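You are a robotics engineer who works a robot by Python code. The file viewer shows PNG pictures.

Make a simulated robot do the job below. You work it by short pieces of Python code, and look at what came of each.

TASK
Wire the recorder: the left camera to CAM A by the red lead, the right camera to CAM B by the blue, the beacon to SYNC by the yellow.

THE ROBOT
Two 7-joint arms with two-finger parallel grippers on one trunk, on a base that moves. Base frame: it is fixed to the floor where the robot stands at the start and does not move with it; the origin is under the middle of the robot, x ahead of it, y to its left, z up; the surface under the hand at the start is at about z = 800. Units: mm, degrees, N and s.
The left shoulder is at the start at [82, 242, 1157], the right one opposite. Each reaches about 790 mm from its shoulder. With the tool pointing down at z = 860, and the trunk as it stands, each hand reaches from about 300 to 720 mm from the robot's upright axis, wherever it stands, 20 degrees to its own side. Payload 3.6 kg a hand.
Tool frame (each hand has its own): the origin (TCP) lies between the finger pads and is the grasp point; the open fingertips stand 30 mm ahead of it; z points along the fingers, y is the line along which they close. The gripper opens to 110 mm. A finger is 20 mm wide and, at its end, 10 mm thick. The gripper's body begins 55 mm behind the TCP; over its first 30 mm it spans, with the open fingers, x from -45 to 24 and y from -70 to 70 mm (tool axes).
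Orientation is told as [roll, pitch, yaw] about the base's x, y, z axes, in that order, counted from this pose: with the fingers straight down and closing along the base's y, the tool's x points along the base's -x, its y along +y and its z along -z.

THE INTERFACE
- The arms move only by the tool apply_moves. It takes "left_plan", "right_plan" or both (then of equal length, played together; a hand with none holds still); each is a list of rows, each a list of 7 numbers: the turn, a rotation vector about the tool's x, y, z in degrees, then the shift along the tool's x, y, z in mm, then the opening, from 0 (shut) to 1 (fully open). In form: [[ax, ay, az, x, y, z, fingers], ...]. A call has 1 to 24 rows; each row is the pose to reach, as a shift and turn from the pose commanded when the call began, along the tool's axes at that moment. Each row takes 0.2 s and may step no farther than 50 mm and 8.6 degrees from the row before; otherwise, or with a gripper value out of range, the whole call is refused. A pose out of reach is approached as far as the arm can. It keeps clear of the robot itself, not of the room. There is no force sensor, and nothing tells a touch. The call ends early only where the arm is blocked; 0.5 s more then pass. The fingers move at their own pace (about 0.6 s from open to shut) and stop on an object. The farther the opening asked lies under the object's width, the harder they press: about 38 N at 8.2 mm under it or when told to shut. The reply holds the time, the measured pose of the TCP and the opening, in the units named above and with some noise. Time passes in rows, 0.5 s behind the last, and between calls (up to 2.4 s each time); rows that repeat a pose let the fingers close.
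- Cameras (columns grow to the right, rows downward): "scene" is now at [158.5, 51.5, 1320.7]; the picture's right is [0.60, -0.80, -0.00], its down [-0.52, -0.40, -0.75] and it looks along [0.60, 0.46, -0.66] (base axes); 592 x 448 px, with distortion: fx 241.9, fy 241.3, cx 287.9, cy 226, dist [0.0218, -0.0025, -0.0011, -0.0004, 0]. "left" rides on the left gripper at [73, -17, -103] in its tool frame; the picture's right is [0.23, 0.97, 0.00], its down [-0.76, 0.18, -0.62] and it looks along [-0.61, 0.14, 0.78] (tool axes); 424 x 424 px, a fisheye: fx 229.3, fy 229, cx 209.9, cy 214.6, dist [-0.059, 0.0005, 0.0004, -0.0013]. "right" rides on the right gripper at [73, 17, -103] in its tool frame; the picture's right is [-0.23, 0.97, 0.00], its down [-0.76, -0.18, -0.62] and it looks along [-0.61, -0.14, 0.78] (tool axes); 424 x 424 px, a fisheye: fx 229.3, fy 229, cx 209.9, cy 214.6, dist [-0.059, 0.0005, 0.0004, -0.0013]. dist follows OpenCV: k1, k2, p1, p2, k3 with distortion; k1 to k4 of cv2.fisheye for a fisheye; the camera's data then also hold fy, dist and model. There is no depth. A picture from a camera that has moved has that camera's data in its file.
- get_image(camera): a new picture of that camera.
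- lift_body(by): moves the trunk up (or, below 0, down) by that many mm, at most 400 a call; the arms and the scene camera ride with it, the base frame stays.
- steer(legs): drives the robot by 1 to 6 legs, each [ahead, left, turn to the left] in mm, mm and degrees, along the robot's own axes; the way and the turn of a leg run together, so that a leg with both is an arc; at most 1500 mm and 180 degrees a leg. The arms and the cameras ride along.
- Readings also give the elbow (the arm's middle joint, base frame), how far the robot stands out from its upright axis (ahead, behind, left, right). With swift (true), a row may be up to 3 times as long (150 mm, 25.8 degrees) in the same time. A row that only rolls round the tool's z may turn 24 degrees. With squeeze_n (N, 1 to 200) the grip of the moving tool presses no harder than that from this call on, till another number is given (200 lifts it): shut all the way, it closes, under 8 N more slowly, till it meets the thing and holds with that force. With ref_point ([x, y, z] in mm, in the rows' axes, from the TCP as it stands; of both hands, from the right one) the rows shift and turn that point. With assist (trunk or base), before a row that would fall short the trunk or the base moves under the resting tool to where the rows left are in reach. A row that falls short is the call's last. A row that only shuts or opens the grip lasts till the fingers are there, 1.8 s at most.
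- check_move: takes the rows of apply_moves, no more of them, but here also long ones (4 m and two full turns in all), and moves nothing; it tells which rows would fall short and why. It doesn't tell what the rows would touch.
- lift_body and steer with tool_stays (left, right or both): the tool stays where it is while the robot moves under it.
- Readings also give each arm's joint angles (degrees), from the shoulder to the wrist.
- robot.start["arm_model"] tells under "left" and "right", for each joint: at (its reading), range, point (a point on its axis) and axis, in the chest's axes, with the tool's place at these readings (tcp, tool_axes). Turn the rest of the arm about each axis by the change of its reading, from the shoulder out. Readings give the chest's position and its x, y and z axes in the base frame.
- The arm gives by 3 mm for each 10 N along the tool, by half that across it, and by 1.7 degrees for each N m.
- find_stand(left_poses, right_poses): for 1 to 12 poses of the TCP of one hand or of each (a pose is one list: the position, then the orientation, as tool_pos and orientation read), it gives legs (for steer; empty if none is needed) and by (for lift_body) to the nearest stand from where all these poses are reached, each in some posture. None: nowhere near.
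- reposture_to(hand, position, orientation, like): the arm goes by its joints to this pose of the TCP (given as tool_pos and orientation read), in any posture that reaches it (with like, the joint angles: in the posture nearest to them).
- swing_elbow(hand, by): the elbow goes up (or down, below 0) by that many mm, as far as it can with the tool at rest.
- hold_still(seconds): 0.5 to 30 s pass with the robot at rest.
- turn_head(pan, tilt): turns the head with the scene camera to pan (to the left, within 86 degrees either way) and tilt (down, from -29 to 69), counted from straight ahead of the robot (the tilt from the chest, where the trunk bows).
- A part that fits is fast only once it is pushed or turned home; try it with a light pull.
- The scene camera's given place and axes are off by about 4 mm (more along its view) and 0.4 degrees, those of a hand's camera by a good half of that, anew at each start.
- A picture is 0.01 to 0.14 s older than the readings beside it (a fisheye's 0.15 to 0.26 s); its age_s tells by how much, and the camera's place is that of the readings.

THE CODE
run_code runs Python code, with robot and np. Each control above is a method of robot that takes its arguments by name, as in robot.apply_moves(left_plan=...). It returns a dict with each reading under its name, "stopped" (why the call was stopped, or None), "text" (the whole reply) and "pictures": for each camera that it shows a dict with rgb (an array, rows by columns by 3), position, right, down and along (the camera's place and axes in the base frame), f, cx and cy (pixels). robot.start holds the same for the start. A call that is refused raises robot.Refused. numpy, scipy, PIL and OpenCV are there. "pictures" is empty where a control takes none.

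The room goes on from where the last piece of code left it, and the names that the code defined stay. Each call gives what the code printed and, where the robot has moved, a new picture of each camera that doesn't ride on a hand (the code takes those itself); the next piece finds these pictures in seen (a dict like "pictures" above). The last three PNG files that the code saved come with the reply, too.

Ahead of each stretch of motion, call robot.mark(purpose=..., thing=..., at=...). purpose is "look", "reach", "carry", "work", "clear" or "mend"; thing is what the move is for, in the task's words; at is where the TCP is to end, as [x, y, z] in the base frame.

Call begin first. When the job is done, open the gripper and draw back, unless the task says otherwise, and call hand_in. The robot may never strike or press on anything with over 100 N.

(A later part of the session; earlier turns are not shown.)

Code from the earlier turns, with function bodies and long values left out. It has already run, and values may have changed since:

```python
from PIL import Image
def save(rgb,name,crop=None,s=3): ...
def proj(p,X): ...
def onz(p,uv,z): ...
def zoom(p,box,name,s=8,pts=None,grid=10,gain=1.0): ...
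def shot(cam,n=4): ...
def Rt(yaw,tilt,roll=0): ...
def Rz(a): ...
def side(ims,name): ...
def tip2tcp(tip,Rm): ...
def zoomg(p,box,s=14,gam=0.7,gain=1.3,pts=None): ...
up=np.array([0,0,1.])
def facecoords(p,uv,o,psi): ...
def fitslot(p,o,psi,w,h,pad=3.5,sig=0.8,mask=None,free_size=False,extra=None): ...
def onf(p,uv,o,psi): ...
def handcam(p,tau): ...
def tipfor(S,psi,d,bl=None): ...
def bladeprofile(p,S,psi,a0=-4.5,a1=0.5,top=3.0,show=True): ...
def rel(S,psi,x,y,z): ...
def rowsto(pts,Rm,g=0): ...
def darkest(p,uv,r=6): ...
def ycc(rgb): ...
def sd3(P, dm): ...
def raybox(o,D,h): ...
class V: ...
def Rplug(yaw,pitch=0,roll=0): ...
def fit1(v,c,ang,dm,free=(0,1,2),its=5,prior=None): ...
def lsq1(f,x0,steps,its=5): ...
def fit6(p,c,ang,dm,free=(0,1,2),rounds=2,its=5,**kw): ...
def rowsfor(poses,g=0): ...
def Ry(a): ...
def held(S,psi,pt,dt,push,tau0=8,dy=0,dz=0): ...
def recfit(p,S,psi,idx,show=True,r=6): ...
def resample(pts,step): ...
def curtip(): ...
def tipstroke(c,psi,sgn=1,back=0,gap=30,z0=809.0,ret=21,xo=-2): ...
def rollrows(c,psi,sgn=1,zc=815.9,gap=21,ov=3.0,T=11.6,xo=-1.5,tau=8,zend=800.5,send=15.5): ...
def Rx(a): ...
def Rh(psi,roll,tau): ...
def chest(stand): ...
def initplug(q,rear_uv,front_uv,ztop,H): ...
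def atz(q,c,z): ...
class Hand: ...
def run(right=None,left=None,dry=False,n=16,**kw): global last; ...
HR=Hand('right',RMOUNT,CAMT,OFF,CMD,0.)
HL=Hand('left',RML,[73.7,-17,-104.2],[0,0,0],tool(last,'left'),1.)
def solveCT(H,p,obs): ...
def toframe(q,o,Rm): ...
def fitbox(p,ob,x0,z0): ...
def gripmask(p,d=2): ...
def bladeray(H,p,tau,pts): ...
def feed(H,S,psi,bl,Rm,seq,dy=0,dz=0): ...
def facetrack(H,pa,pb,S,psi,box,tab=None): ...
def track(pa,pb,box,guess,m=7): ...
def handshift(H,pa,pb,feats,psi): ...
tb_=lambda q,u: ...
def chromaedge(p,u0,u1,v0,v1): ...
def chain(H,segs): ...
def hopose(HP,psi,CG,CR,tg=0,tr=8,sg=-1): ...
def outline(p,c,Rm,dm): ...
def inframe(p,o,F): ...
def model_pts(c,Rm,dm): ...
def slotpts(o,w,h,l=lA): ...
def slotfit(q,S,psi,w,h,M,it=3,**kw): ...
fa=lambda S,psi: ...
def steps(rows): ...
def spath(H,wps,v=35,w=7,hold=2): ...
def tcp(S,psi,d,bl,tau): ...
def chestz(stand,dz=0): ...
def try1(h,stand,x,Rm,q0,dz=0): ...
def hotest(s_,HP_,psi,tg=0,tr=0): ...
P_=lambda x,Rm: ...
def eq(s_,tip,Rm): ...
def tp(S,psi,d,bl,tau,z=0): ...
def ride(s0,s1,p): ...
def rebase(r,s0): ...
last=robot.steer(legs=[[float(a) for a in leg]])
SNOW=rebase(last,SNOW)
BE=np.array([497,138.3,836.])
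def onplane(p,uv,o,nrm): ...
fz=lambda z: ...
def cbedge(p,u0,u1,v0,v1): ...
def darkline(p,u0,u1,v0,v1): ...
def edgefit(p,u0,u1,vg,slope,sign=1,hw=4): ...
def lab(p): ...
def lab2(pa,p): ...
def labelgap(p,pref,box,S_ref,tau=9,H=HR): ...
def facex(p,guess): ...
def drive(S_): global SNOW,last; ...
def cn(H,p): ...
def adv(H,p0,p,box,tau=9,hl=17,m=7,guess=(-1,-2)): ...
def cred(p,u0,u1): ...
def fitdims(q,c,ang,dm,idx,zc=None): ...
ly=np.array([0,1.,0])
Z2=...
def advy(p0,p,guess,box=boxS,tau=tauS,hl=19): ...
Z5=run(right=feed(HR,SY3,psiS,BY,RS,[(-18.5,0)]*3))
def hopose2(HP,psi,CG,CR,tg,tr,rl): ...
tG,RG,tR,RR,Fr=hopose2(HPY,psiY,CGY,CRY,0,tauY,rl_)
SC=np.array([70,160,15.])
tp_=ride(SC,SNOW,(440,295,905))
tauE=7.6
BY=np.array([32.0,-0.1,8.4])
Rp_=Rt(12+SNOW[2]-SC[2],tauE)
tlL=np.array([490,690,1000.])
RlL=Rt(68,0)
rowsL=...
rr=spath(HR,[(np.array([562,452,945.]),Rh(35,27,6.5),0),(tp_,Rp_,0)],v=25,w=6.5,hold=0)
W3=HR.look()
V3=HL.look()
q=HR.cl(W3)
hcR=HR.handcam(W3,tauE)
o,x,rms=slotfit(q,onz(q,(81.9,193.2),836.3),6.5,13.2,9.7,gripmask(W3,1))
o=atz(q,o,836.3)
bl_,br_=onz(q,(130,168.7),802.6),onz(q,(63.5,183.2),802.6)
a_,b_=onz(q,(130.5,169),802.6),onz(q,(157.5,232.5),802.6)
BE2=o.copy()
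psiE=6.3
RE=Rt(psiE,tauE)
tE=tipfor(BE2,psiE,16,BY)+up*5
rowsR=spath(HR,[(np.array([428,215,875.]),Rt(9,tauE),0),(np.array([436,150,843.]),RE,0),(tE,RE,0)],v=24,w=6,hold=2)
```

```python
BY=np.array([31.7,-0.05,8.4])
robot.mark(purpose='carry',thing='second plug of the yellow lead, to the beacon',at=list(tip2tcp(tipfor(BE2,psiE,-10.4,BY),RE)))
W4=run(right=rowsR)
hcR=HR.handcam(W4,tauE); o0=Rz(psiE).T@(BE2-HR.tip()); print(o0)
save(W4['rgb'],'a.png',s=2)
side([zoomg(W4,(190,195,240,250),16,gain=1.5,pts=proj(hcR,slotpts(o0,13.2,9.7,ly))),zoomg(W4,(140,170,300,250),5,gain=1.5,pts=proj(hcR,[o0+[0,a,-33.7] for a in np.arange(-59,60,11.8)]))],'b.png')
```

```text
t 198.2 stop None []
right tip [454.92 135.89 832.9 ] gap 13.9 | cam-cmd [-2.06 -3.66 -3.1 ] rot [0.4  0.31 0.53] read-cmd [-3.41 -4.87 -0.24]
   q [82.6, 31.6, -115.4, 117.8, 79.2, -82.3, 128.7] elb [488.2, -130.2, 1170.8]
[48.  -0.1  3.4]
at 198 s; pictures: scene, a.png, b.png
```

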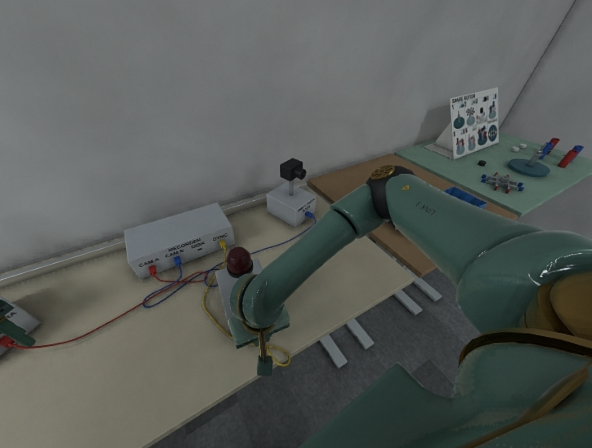

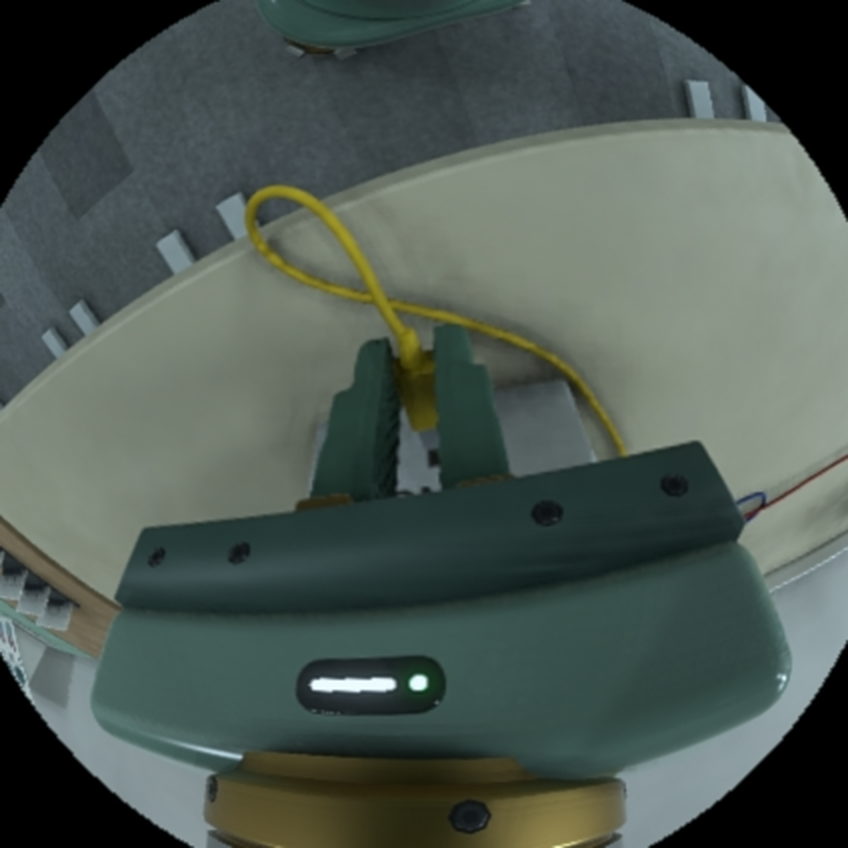

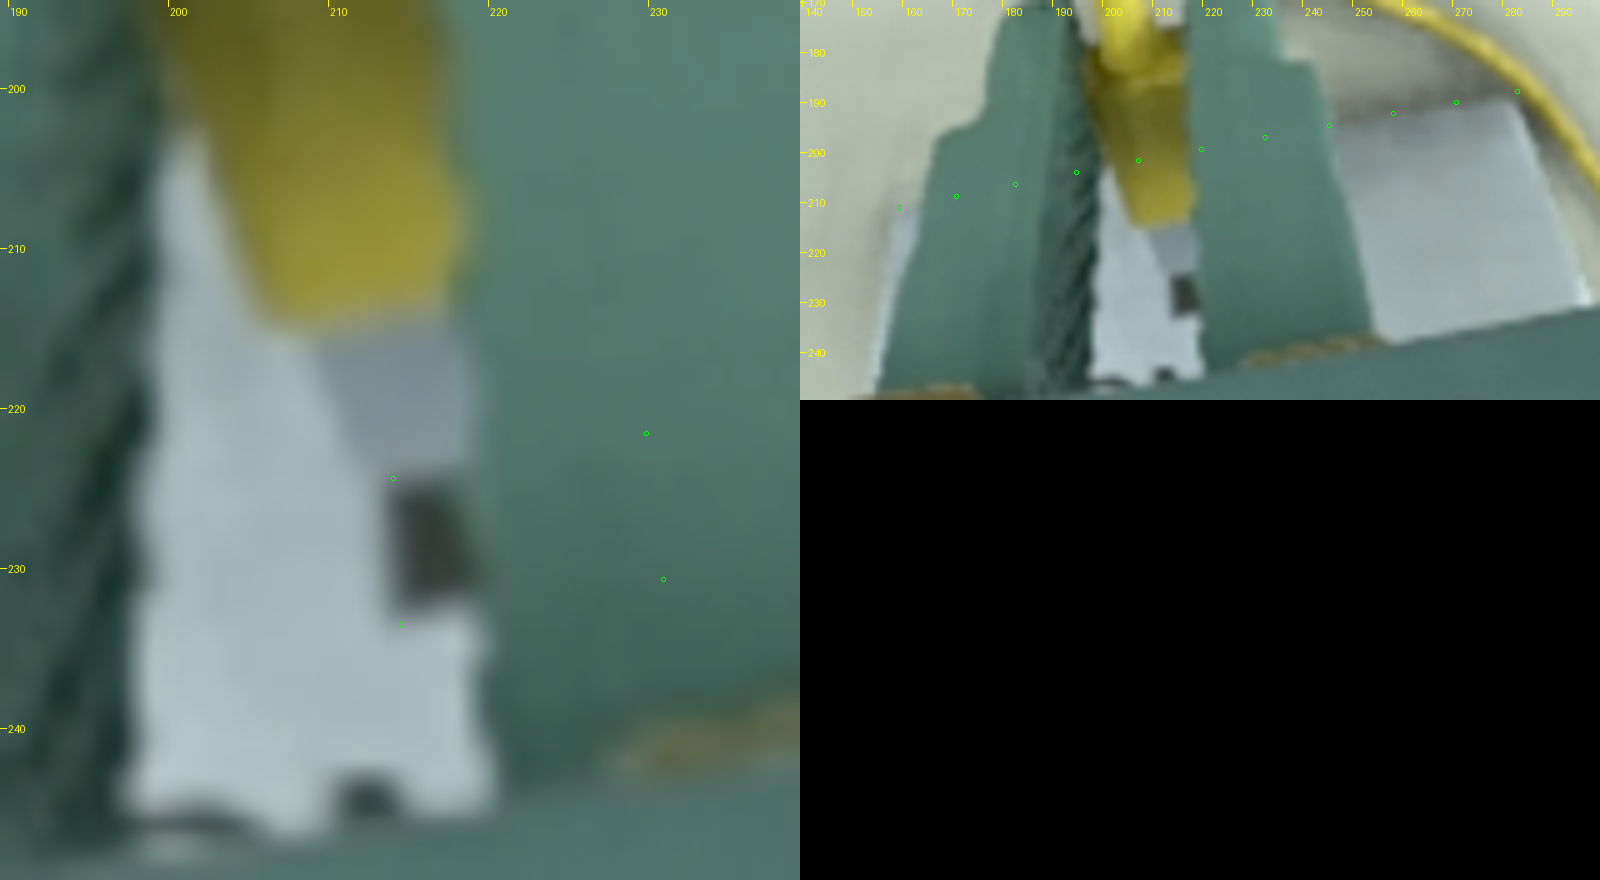

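```python
M=gripmask(W4,1)
oS,x,rms=slotfit(hcR,o0+[0,-0.4,-0.5],0,13.2,9.7,M,extra=lambda U,V,a,b:(U<=217)&(V>=226)); print('S',oS-o0,x,rms)
dS=oS-o0; assert np.abs(dS).max()<1.5
BE3=BE2+Rz(psiE)@np.array([dS[2]/2,dS[1]+0.1,dS[2]/2]); psiE2=5.8; RE2=Rt(psiE2,tauE)
robot.mark(purpose='work',thing='yellow plug into the beacon',at=list(tip2tcp(tipfor(BE3,psiE2,-10.4,BY),RE2)))
W5=run(right=feed(HR,BE3,psiE2,BY,RE2,[(11,4.2),(6,2.4),(3,1.3),(1.3,0.6),(0,0),(-1.5,-0.4),(-3.2,0),(-5,0),(-5,0),(-5,0)]))
featsE=[((266,180,290,204),fa(BE3,psiE2)),((208,240,217,246),fa(BE3,psiE2))]
side([zoomg(W5,(190,195,240,250),14,gain=1.5),zoomg(Z2,(190,195,240,250),14,gain=1.5)],'b.png')
save(W5['rgb'],'a.png',s=2)
```

```text
S [ 0.   -0.57 -0.4 ] [0.97] 1.4306447106566629
t 200.3 stop None []
right tip [475.92 137.92 827.7 ] gap 13.9 | cam-cmd [-3.09 -3.18 -1.46] rot [0.38 0.48 0.62] read-cmd [-7.11 -4.53  1.66]
   q [82.3, 31.5, -114.4, 113.6, 80.4, -80.2, 124.2] elb [480.8, -126.5, 1170.1]
at 200 s; pictures: scene, b.png, a.png
```

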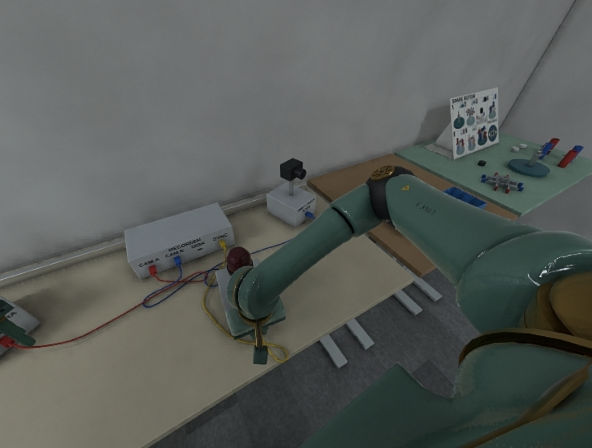

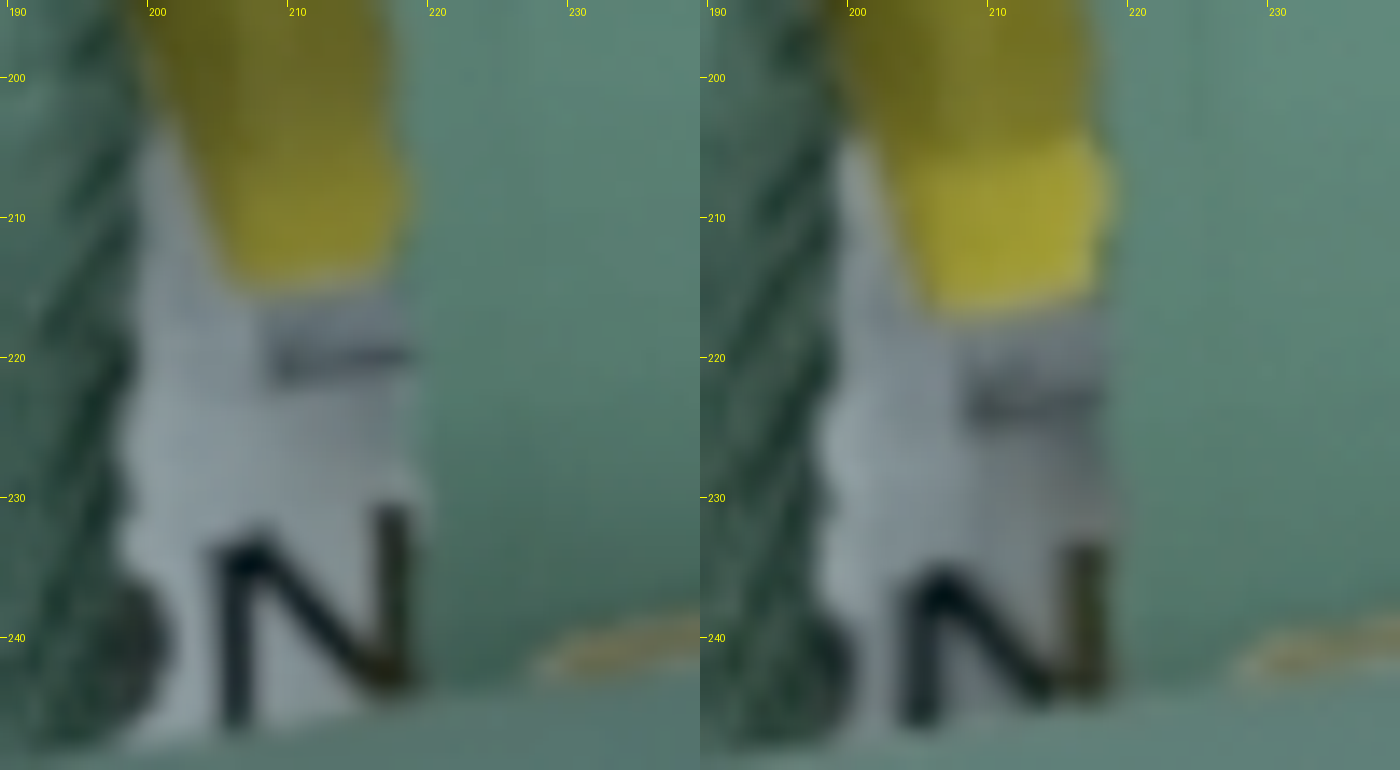

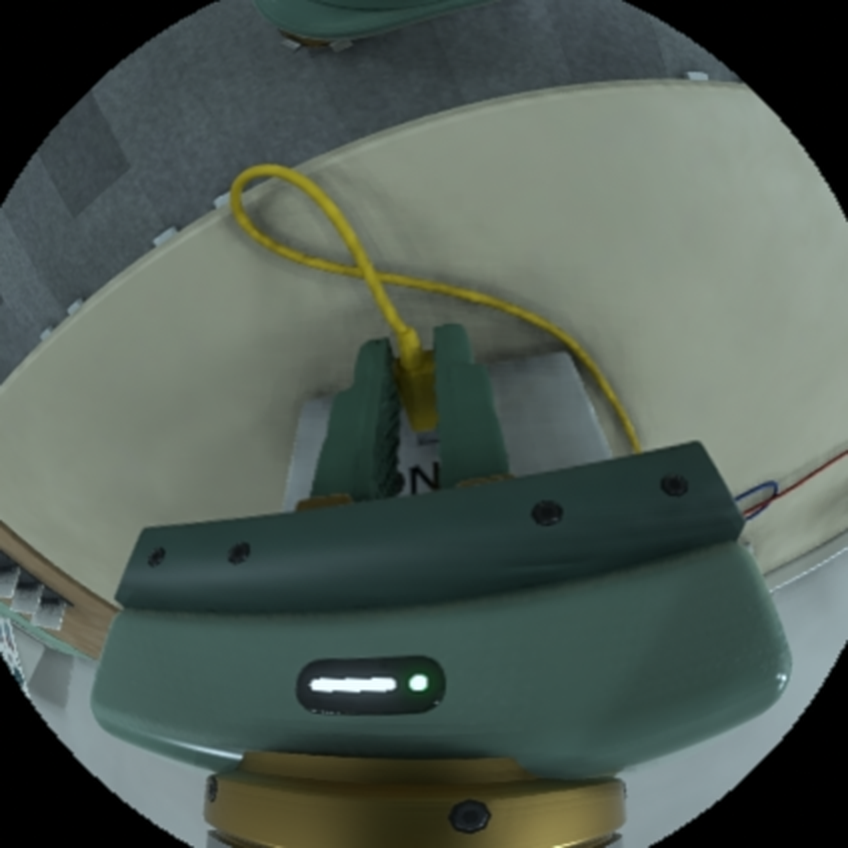

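```python
W6=run(right=feed(HR,BE3,psiE2,BY,RE2,[(-6.6,0),(-8.2,0),(-9.8,0),(-11.4,0),(-13,0),(-14.6,0),(-16.2,0),(-16.2,0),(-16.2,0)]))
boxE=(203,229,219,242)
a6=advy(W5,W6,(-2,-7),boxE,tauE); print(a6)
assert a6[0][0]>5
W7=run(right=feed(HR,BE3,psiE2,BY,RE2,[(-17.9,0)]*3))
print(advy(W5,W7,(-2,-7),boxE,tauE))
side([zoomg(p,(190,165,235,250),10,gain=1.5) for p in (W5,W6,W7,Z5)],'b.png')
```

```text
t 202.2 stop None []
right tip [487.07 139.05 827.7 ] gap 13.9 | cam-cmd [-8.62 -3.14 -1.55] rot [0.29 0.87 0.44] read-cmd [-8.65 -5.07  0.96]
   q [82.4, 31.4, -113.9, 111.9, 81.8, -79.7, 122.1] elb [483.4, -126.7, 1170.8]
(array([6.9 , 0.14]), 0.99)
t 202.9 stop None []
right tip [488.76 139.23 827.7 ] gap 13.9 | cam-cmd [-9.84 -5.12 -0.97] rot [0.28 1.08 0.52] read-cmd [-10.14  -5.24   1.06]
   q [82.4, 31.4, -113.8, 111.7, 82.1, -79.4, 121.5] elb [483.4, -126.7, 1170.8]
(array([7.09, 0.16]), 0.99)
at 203 s; pictures: scene, b.png
```

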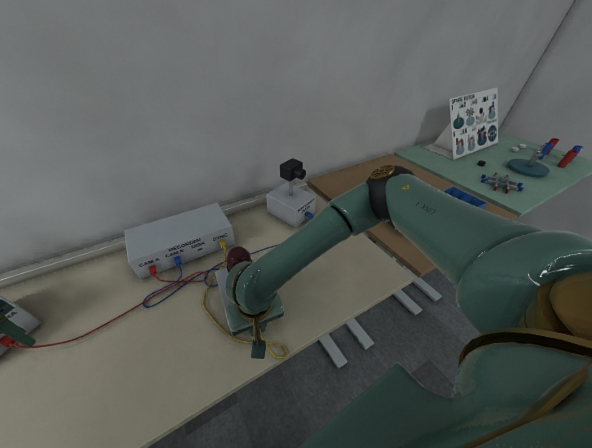

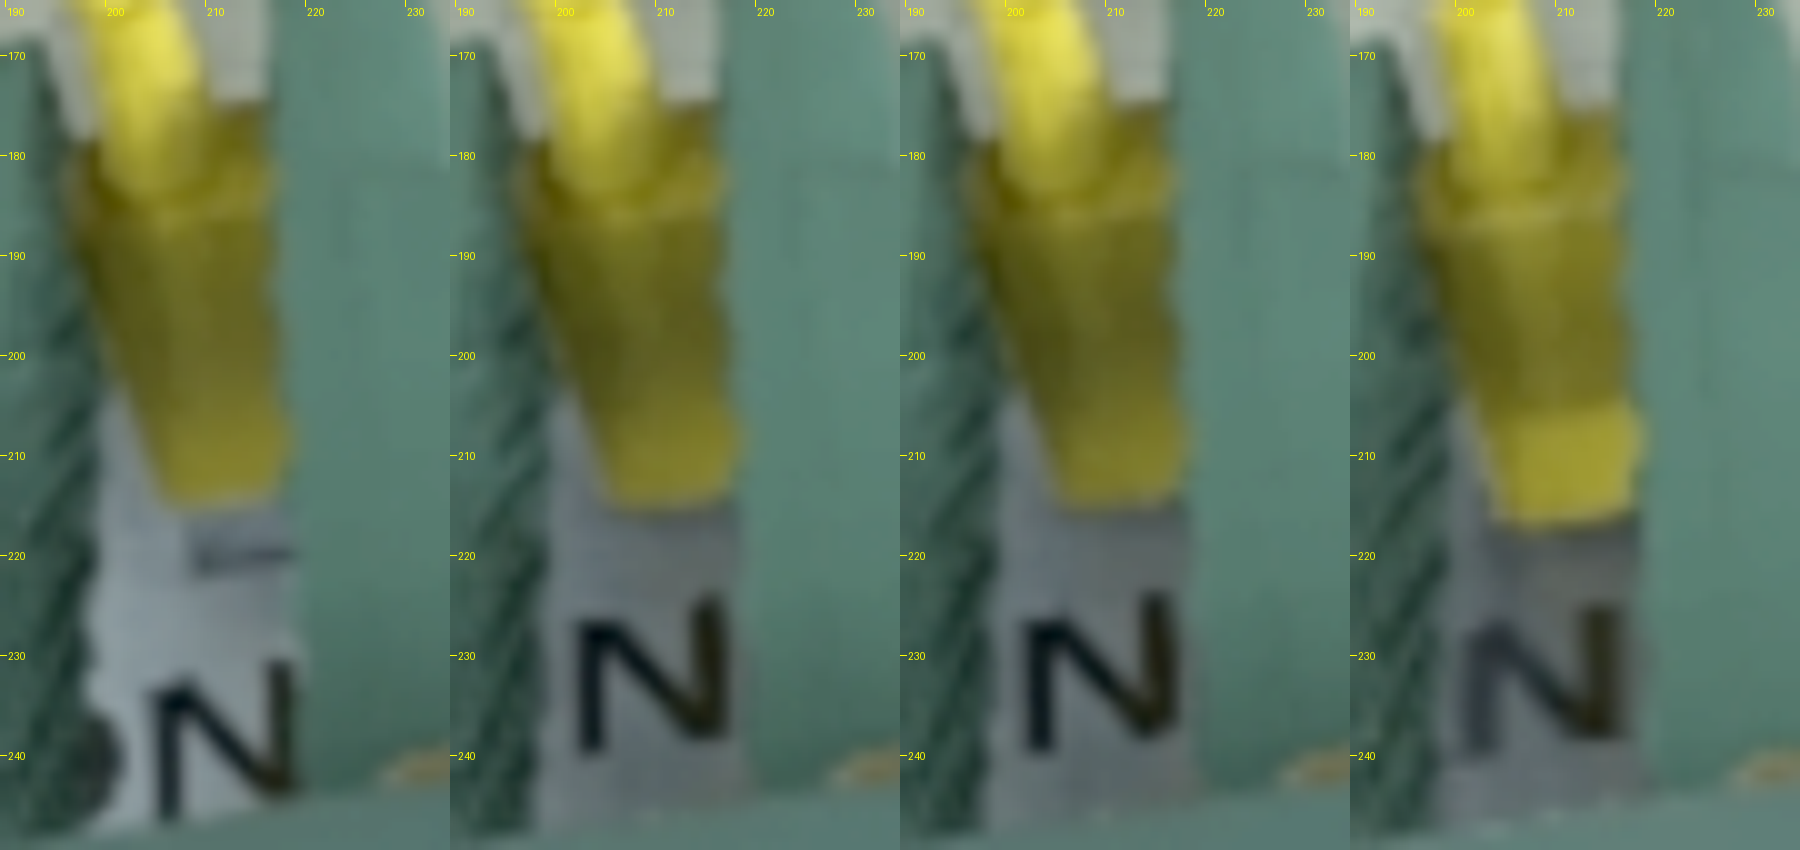

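```python
robot.mark(purpose='work',thing='yellow plug in the beacon (light pull)',at=list(tip2tcp(tipfor(BE3,psiE2,-8,BY),RE2)))
W8=run(right=feed(HR,BE3,psiE2,BY,RE2,[(-14,0),(-10.5,0),(-8.0,0),(-8.0,0),(-8.0,0)]))
print(advy(W5,W8,(-2,-7),boxE,tauE))
fE=[((266,180,290,204),fa(BE3,psiE2)),((150,203,164,225),fa(BE3,psiE2))]
try: handshift(HR,W4,W8,fE[:1]+[((256,186,275,200),fa(BE3,psiE2))],psiE2)
except Exception as e: print(e)
side([zoomg(p,(190,165,235,250),10,gain=1.5) for p in (W7,W8)],'b.png')
```

```text
t 204.0 stop None []
right tip [478.91 138.22 827.7 ] gap 13.9 | cam-cmd [-0.38 -3.27 -1.28] rot [0.26 0.11 0.51] read-cmd [-0.69 -4.14  0.46]
   q [82.3, 31.3, -114.1, 112.6, 80.6, -80.2, 123.5] elb [484.7, -128.5, 1170.8]
(array([6.83, 0.22]), 0.99)
  got [  0.8  -21.22] if free [  1.69 -18.57] 0.954
  got [  2.2  -21.54] if free [  0.4  -18.42] 0.932
hand offset n,l,z [-25.76  -8.81  37.61] res [-0.01 -0.12  0.01  0.12]
at 204 s; pictures: scene, b.png
```

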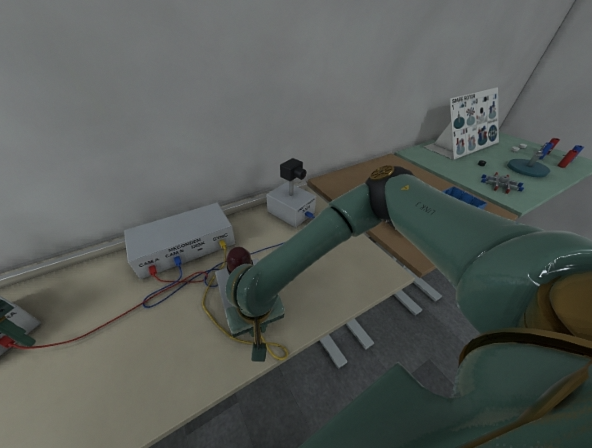

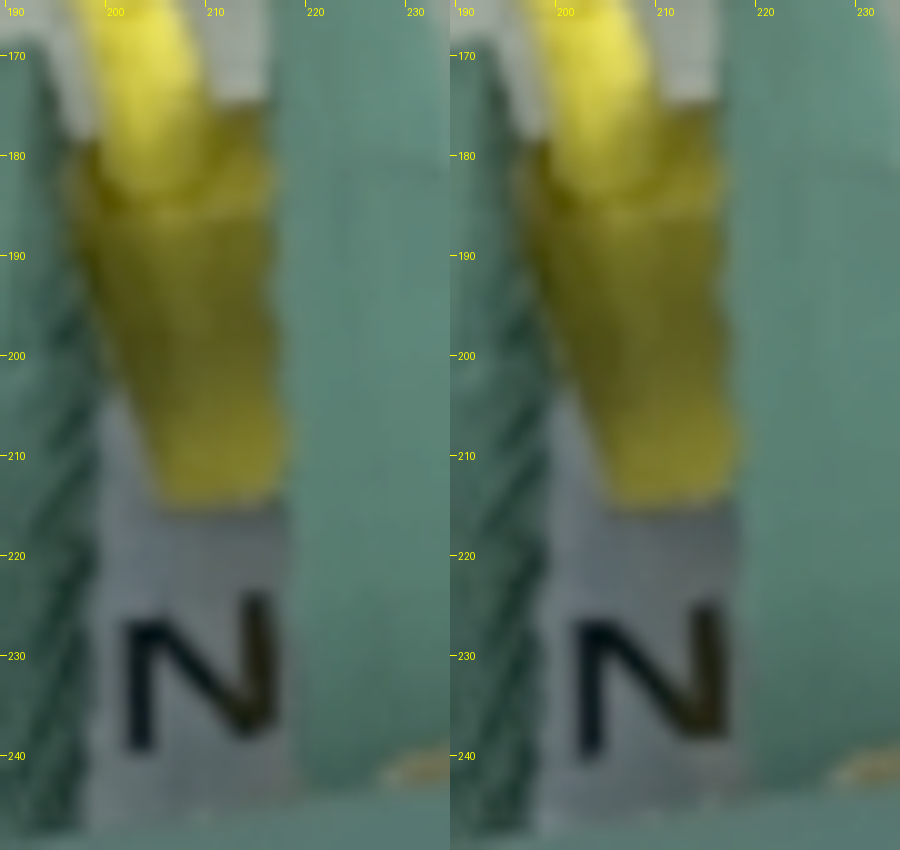

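```python
t0=tipfor(BE3,psiE2,-10.2,BY); nE=Rz(psiE2)[:,0]; tf=np.array([470,-50,975.]); Rf=Rt(6,5)
rowsR=chain(HR,[lambda H:H.rows([(t0,RE2)],0),lambda H:H.rows([(t0,RE2)]*2,28),
      lambda H:spath(H,[(t0+up*24-nE*1,RE2,28),(t0+up*58-nE*22+np.array([0,-15,0]),RE2,32),(np.array([452,40,945.]),Rf,45),(tf,Rf,60)],v=28,hold=2)])
run(right=rowsR,dry=True)
robot.mark(purpose='clear',thing='yellow plug in the beacon',at=list(tip2tcp(tf,Rf)))
W9=run(right=rowsR); V9=HL.look()
side([Image.fromarray(W9['rgb']).resize((848,848),Image.LANCZOS),Image.fromarray(V9['rgb']).resize((848,848),Image.LANCZOS)],'a.png')
S9=shot('scene',12); zoom(S9,(0,150,350,400),'b.png',5,gain=1.3,grid=50)
```

```text
right 17 rows; pred q [ 106.   75. -114.  138.  104.  -92.  101.] err 0.0 min margin 5 arm clr 59 cam clr 138 elbow [ 365. -320. 1254.]
every row is in reach
t 208.1 stop None []
right tip [470. -50. 975.] gap 59.9 | cam-cmd [ 0.43 -3.59  0.04] rot [0.17 0.32 0.5 ] read-cmd [-2.13 -5.34  1.21]
   q [104.7, 77.0, -112.3, 138.4, 104.6, -93.1, 99.0] elb [359.2, -324.8, 1250.1]
left tip [ 461.74  515.08 1000.  ] gap 54.7 | cam-cmd [-0.36 -0.32 -0.28] rot [-0.2  -0.26  0.14] read-cmd [-1.69 -1.04 -0.1 ]
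   q [120.8, 43.1, -128.8, 105.2, -98.5, 77.5, -110.9] elb [229.1, 654.1, 1332.9]
at 208 s; pictures: scene, a.png, b.png
```

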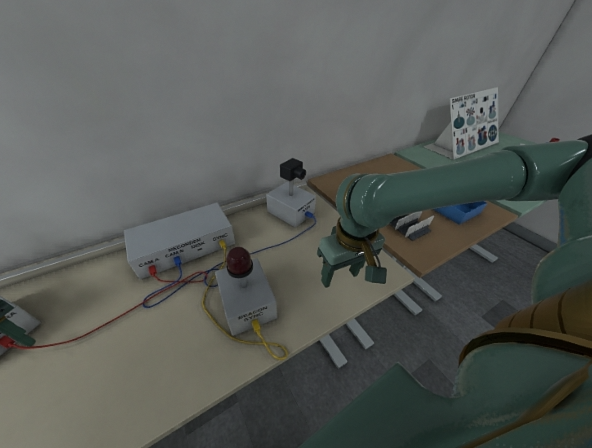

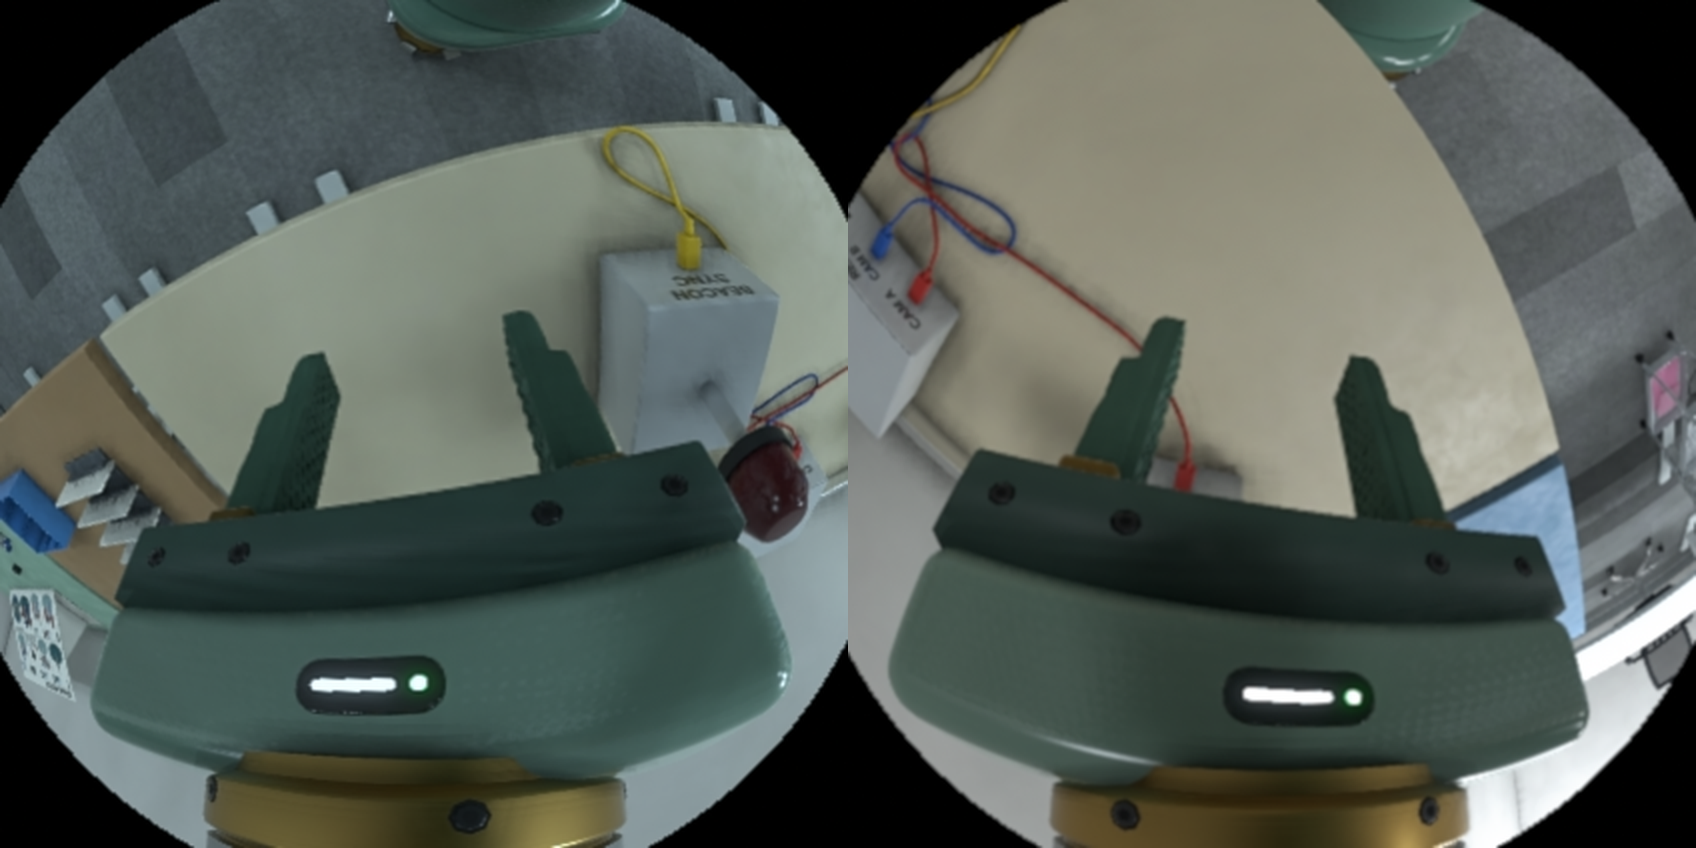

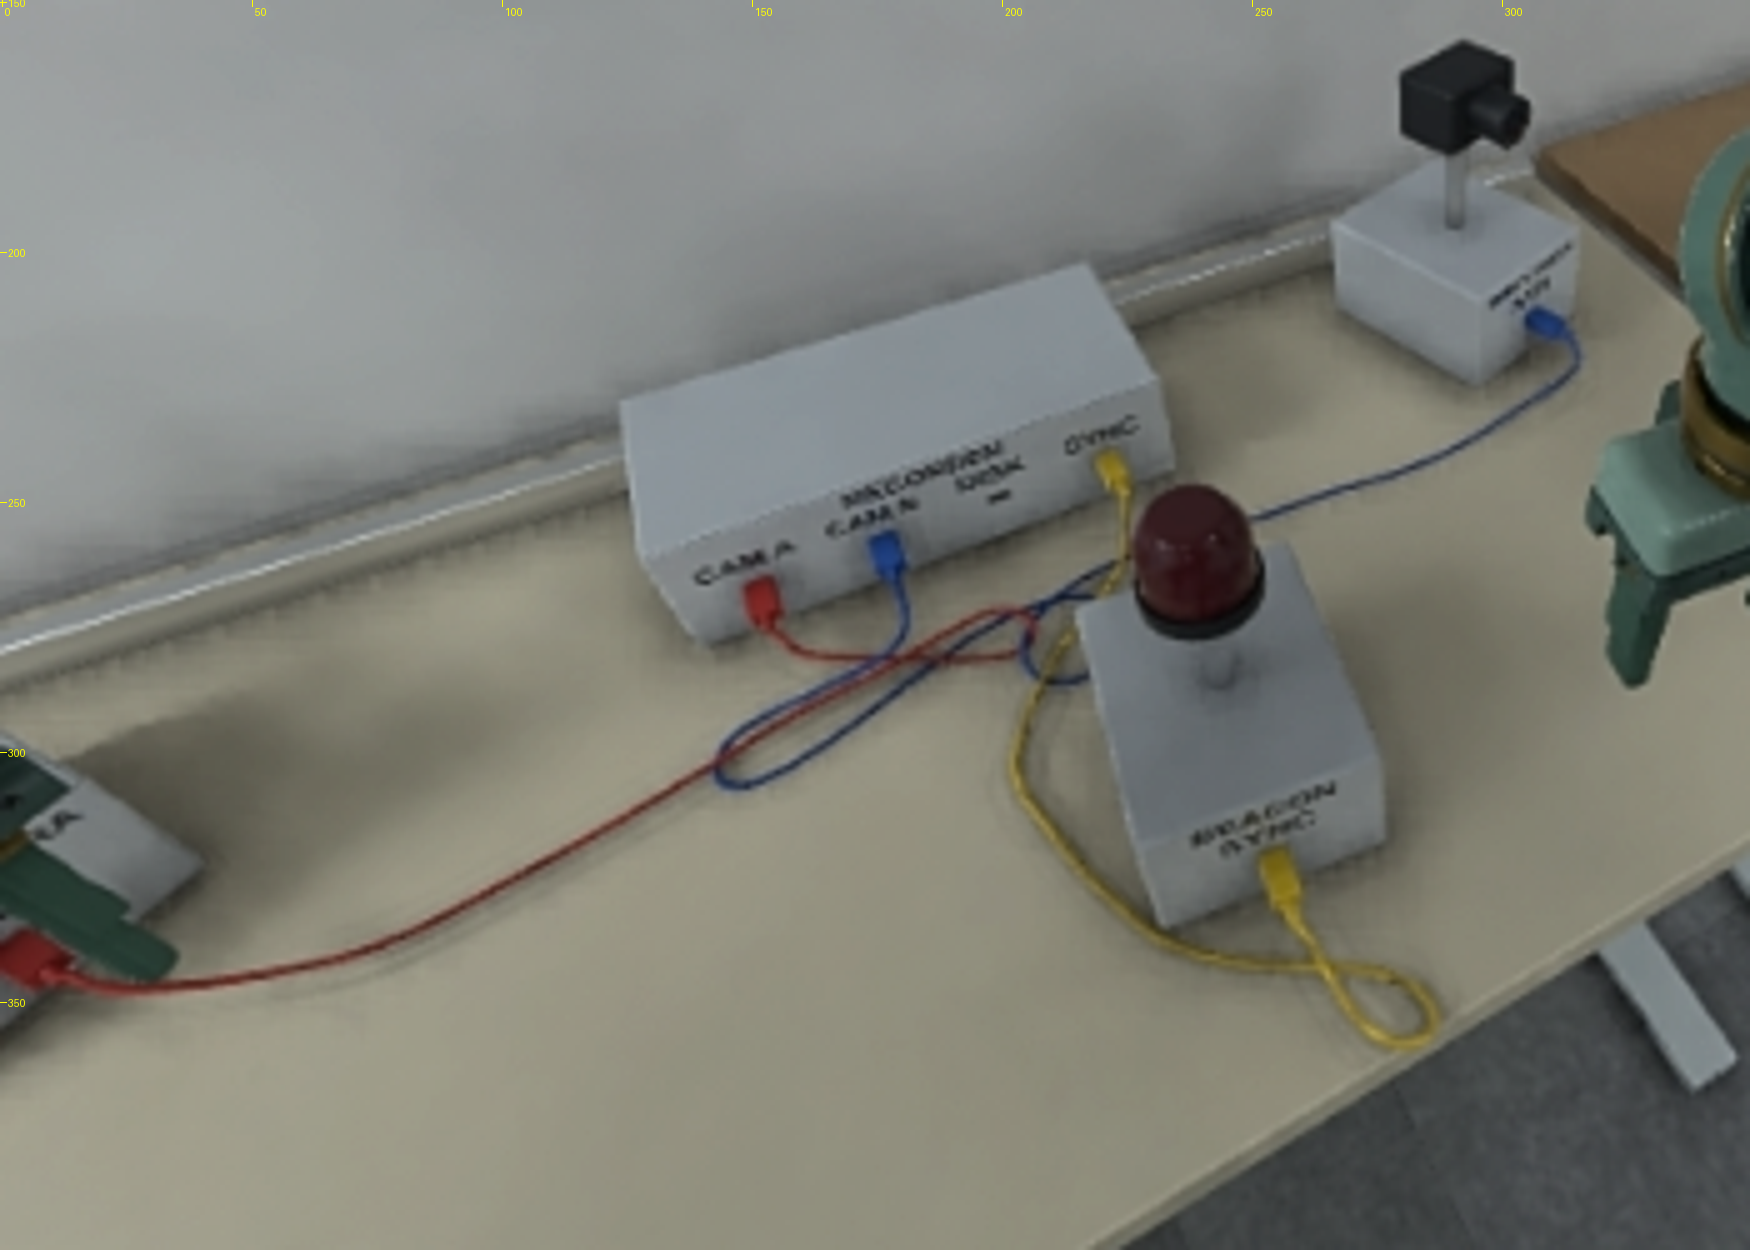

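```python
side([zoomg(W9,(322,100,368,150),10,gain=1.2),zoomg(V9,(148,215,192,255),10,gain=1.4),zoomg(V9,(4,100,58,165),8,gain=1.4),zoomg(W3,(375,208,421,258),10,gain=1.5)],'a.png')
side([zoomg(S9,(135,228,235,285),11),zoomg(S9,(292,195,322,228),18)],'b.png')
print(last['left_finger_gap'],last['right_finger_gap'],last['left_tool_pos'],last['right_tool_pos'])
```

```text
54.7 59.9 [459.4, 513.1, 1031.7] [465.2, -54.0, 1006.3]
at 208 s; pictures: a.png, b.png
```

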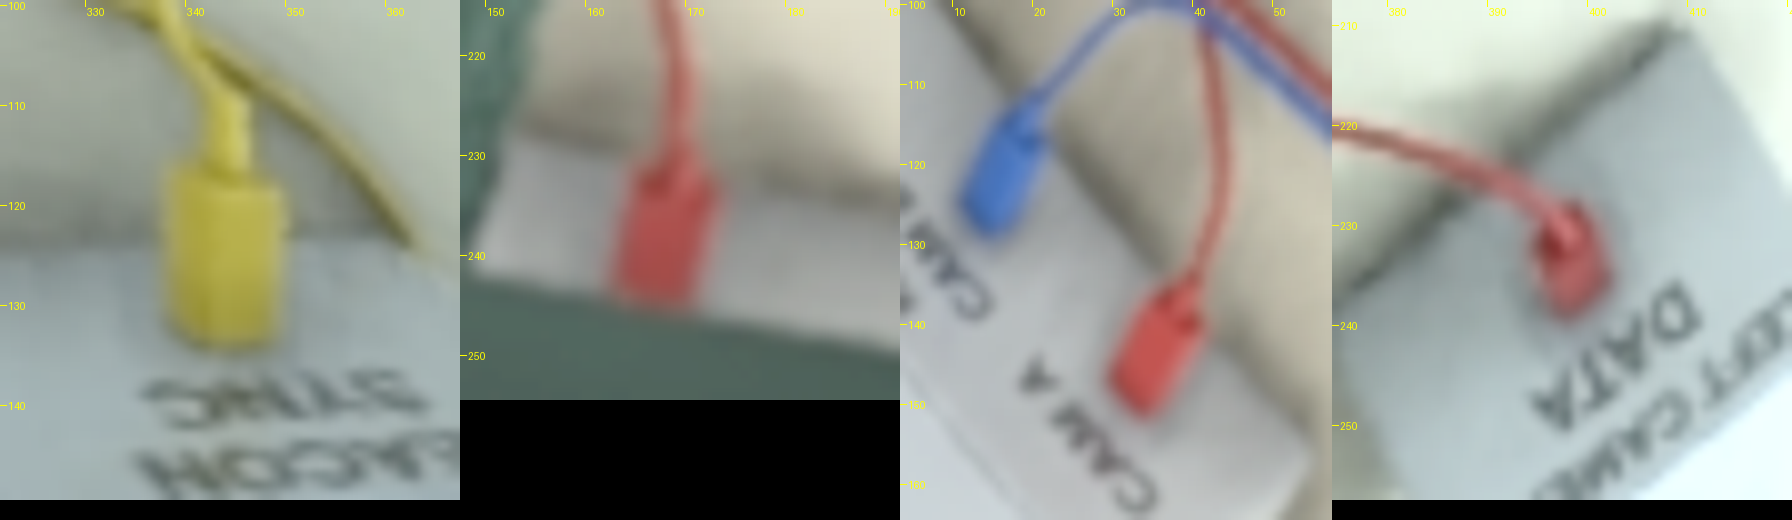

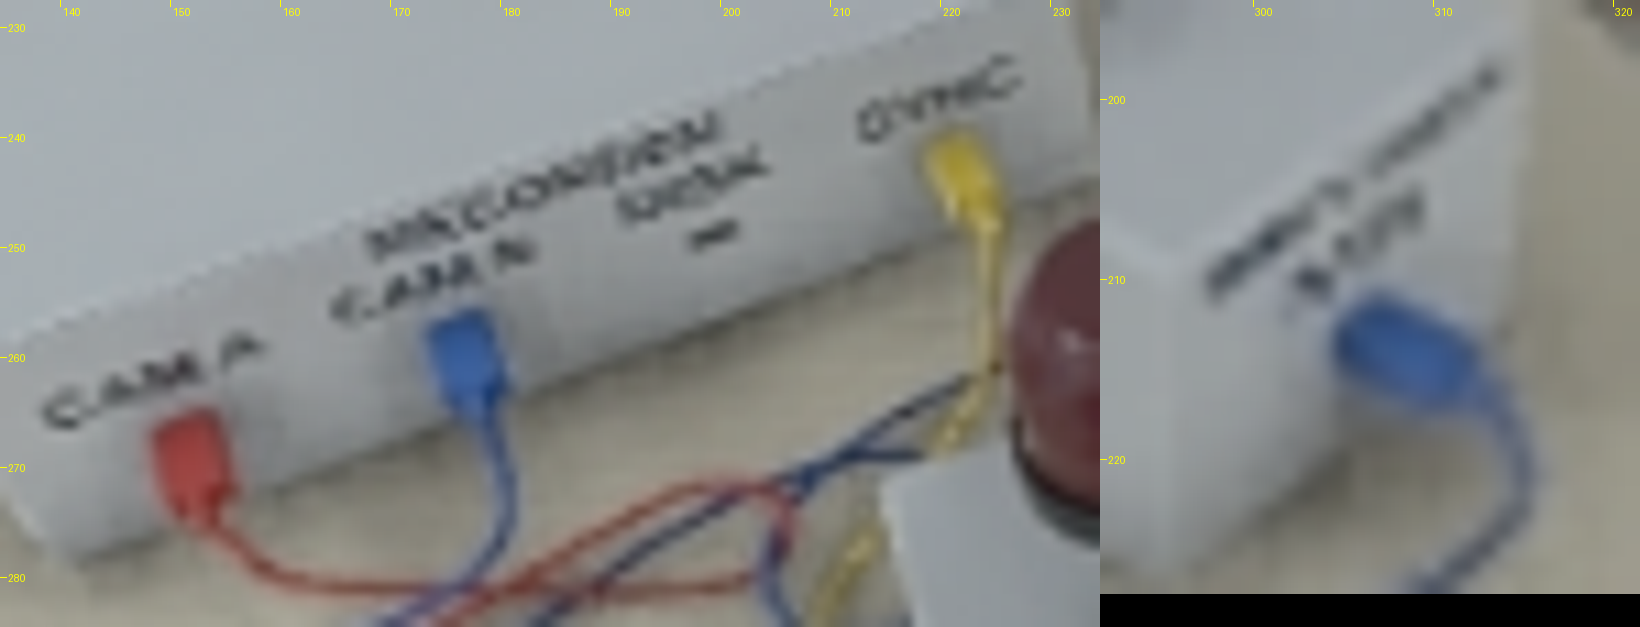

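Request:
hand_in()

```text
Handed in.
```

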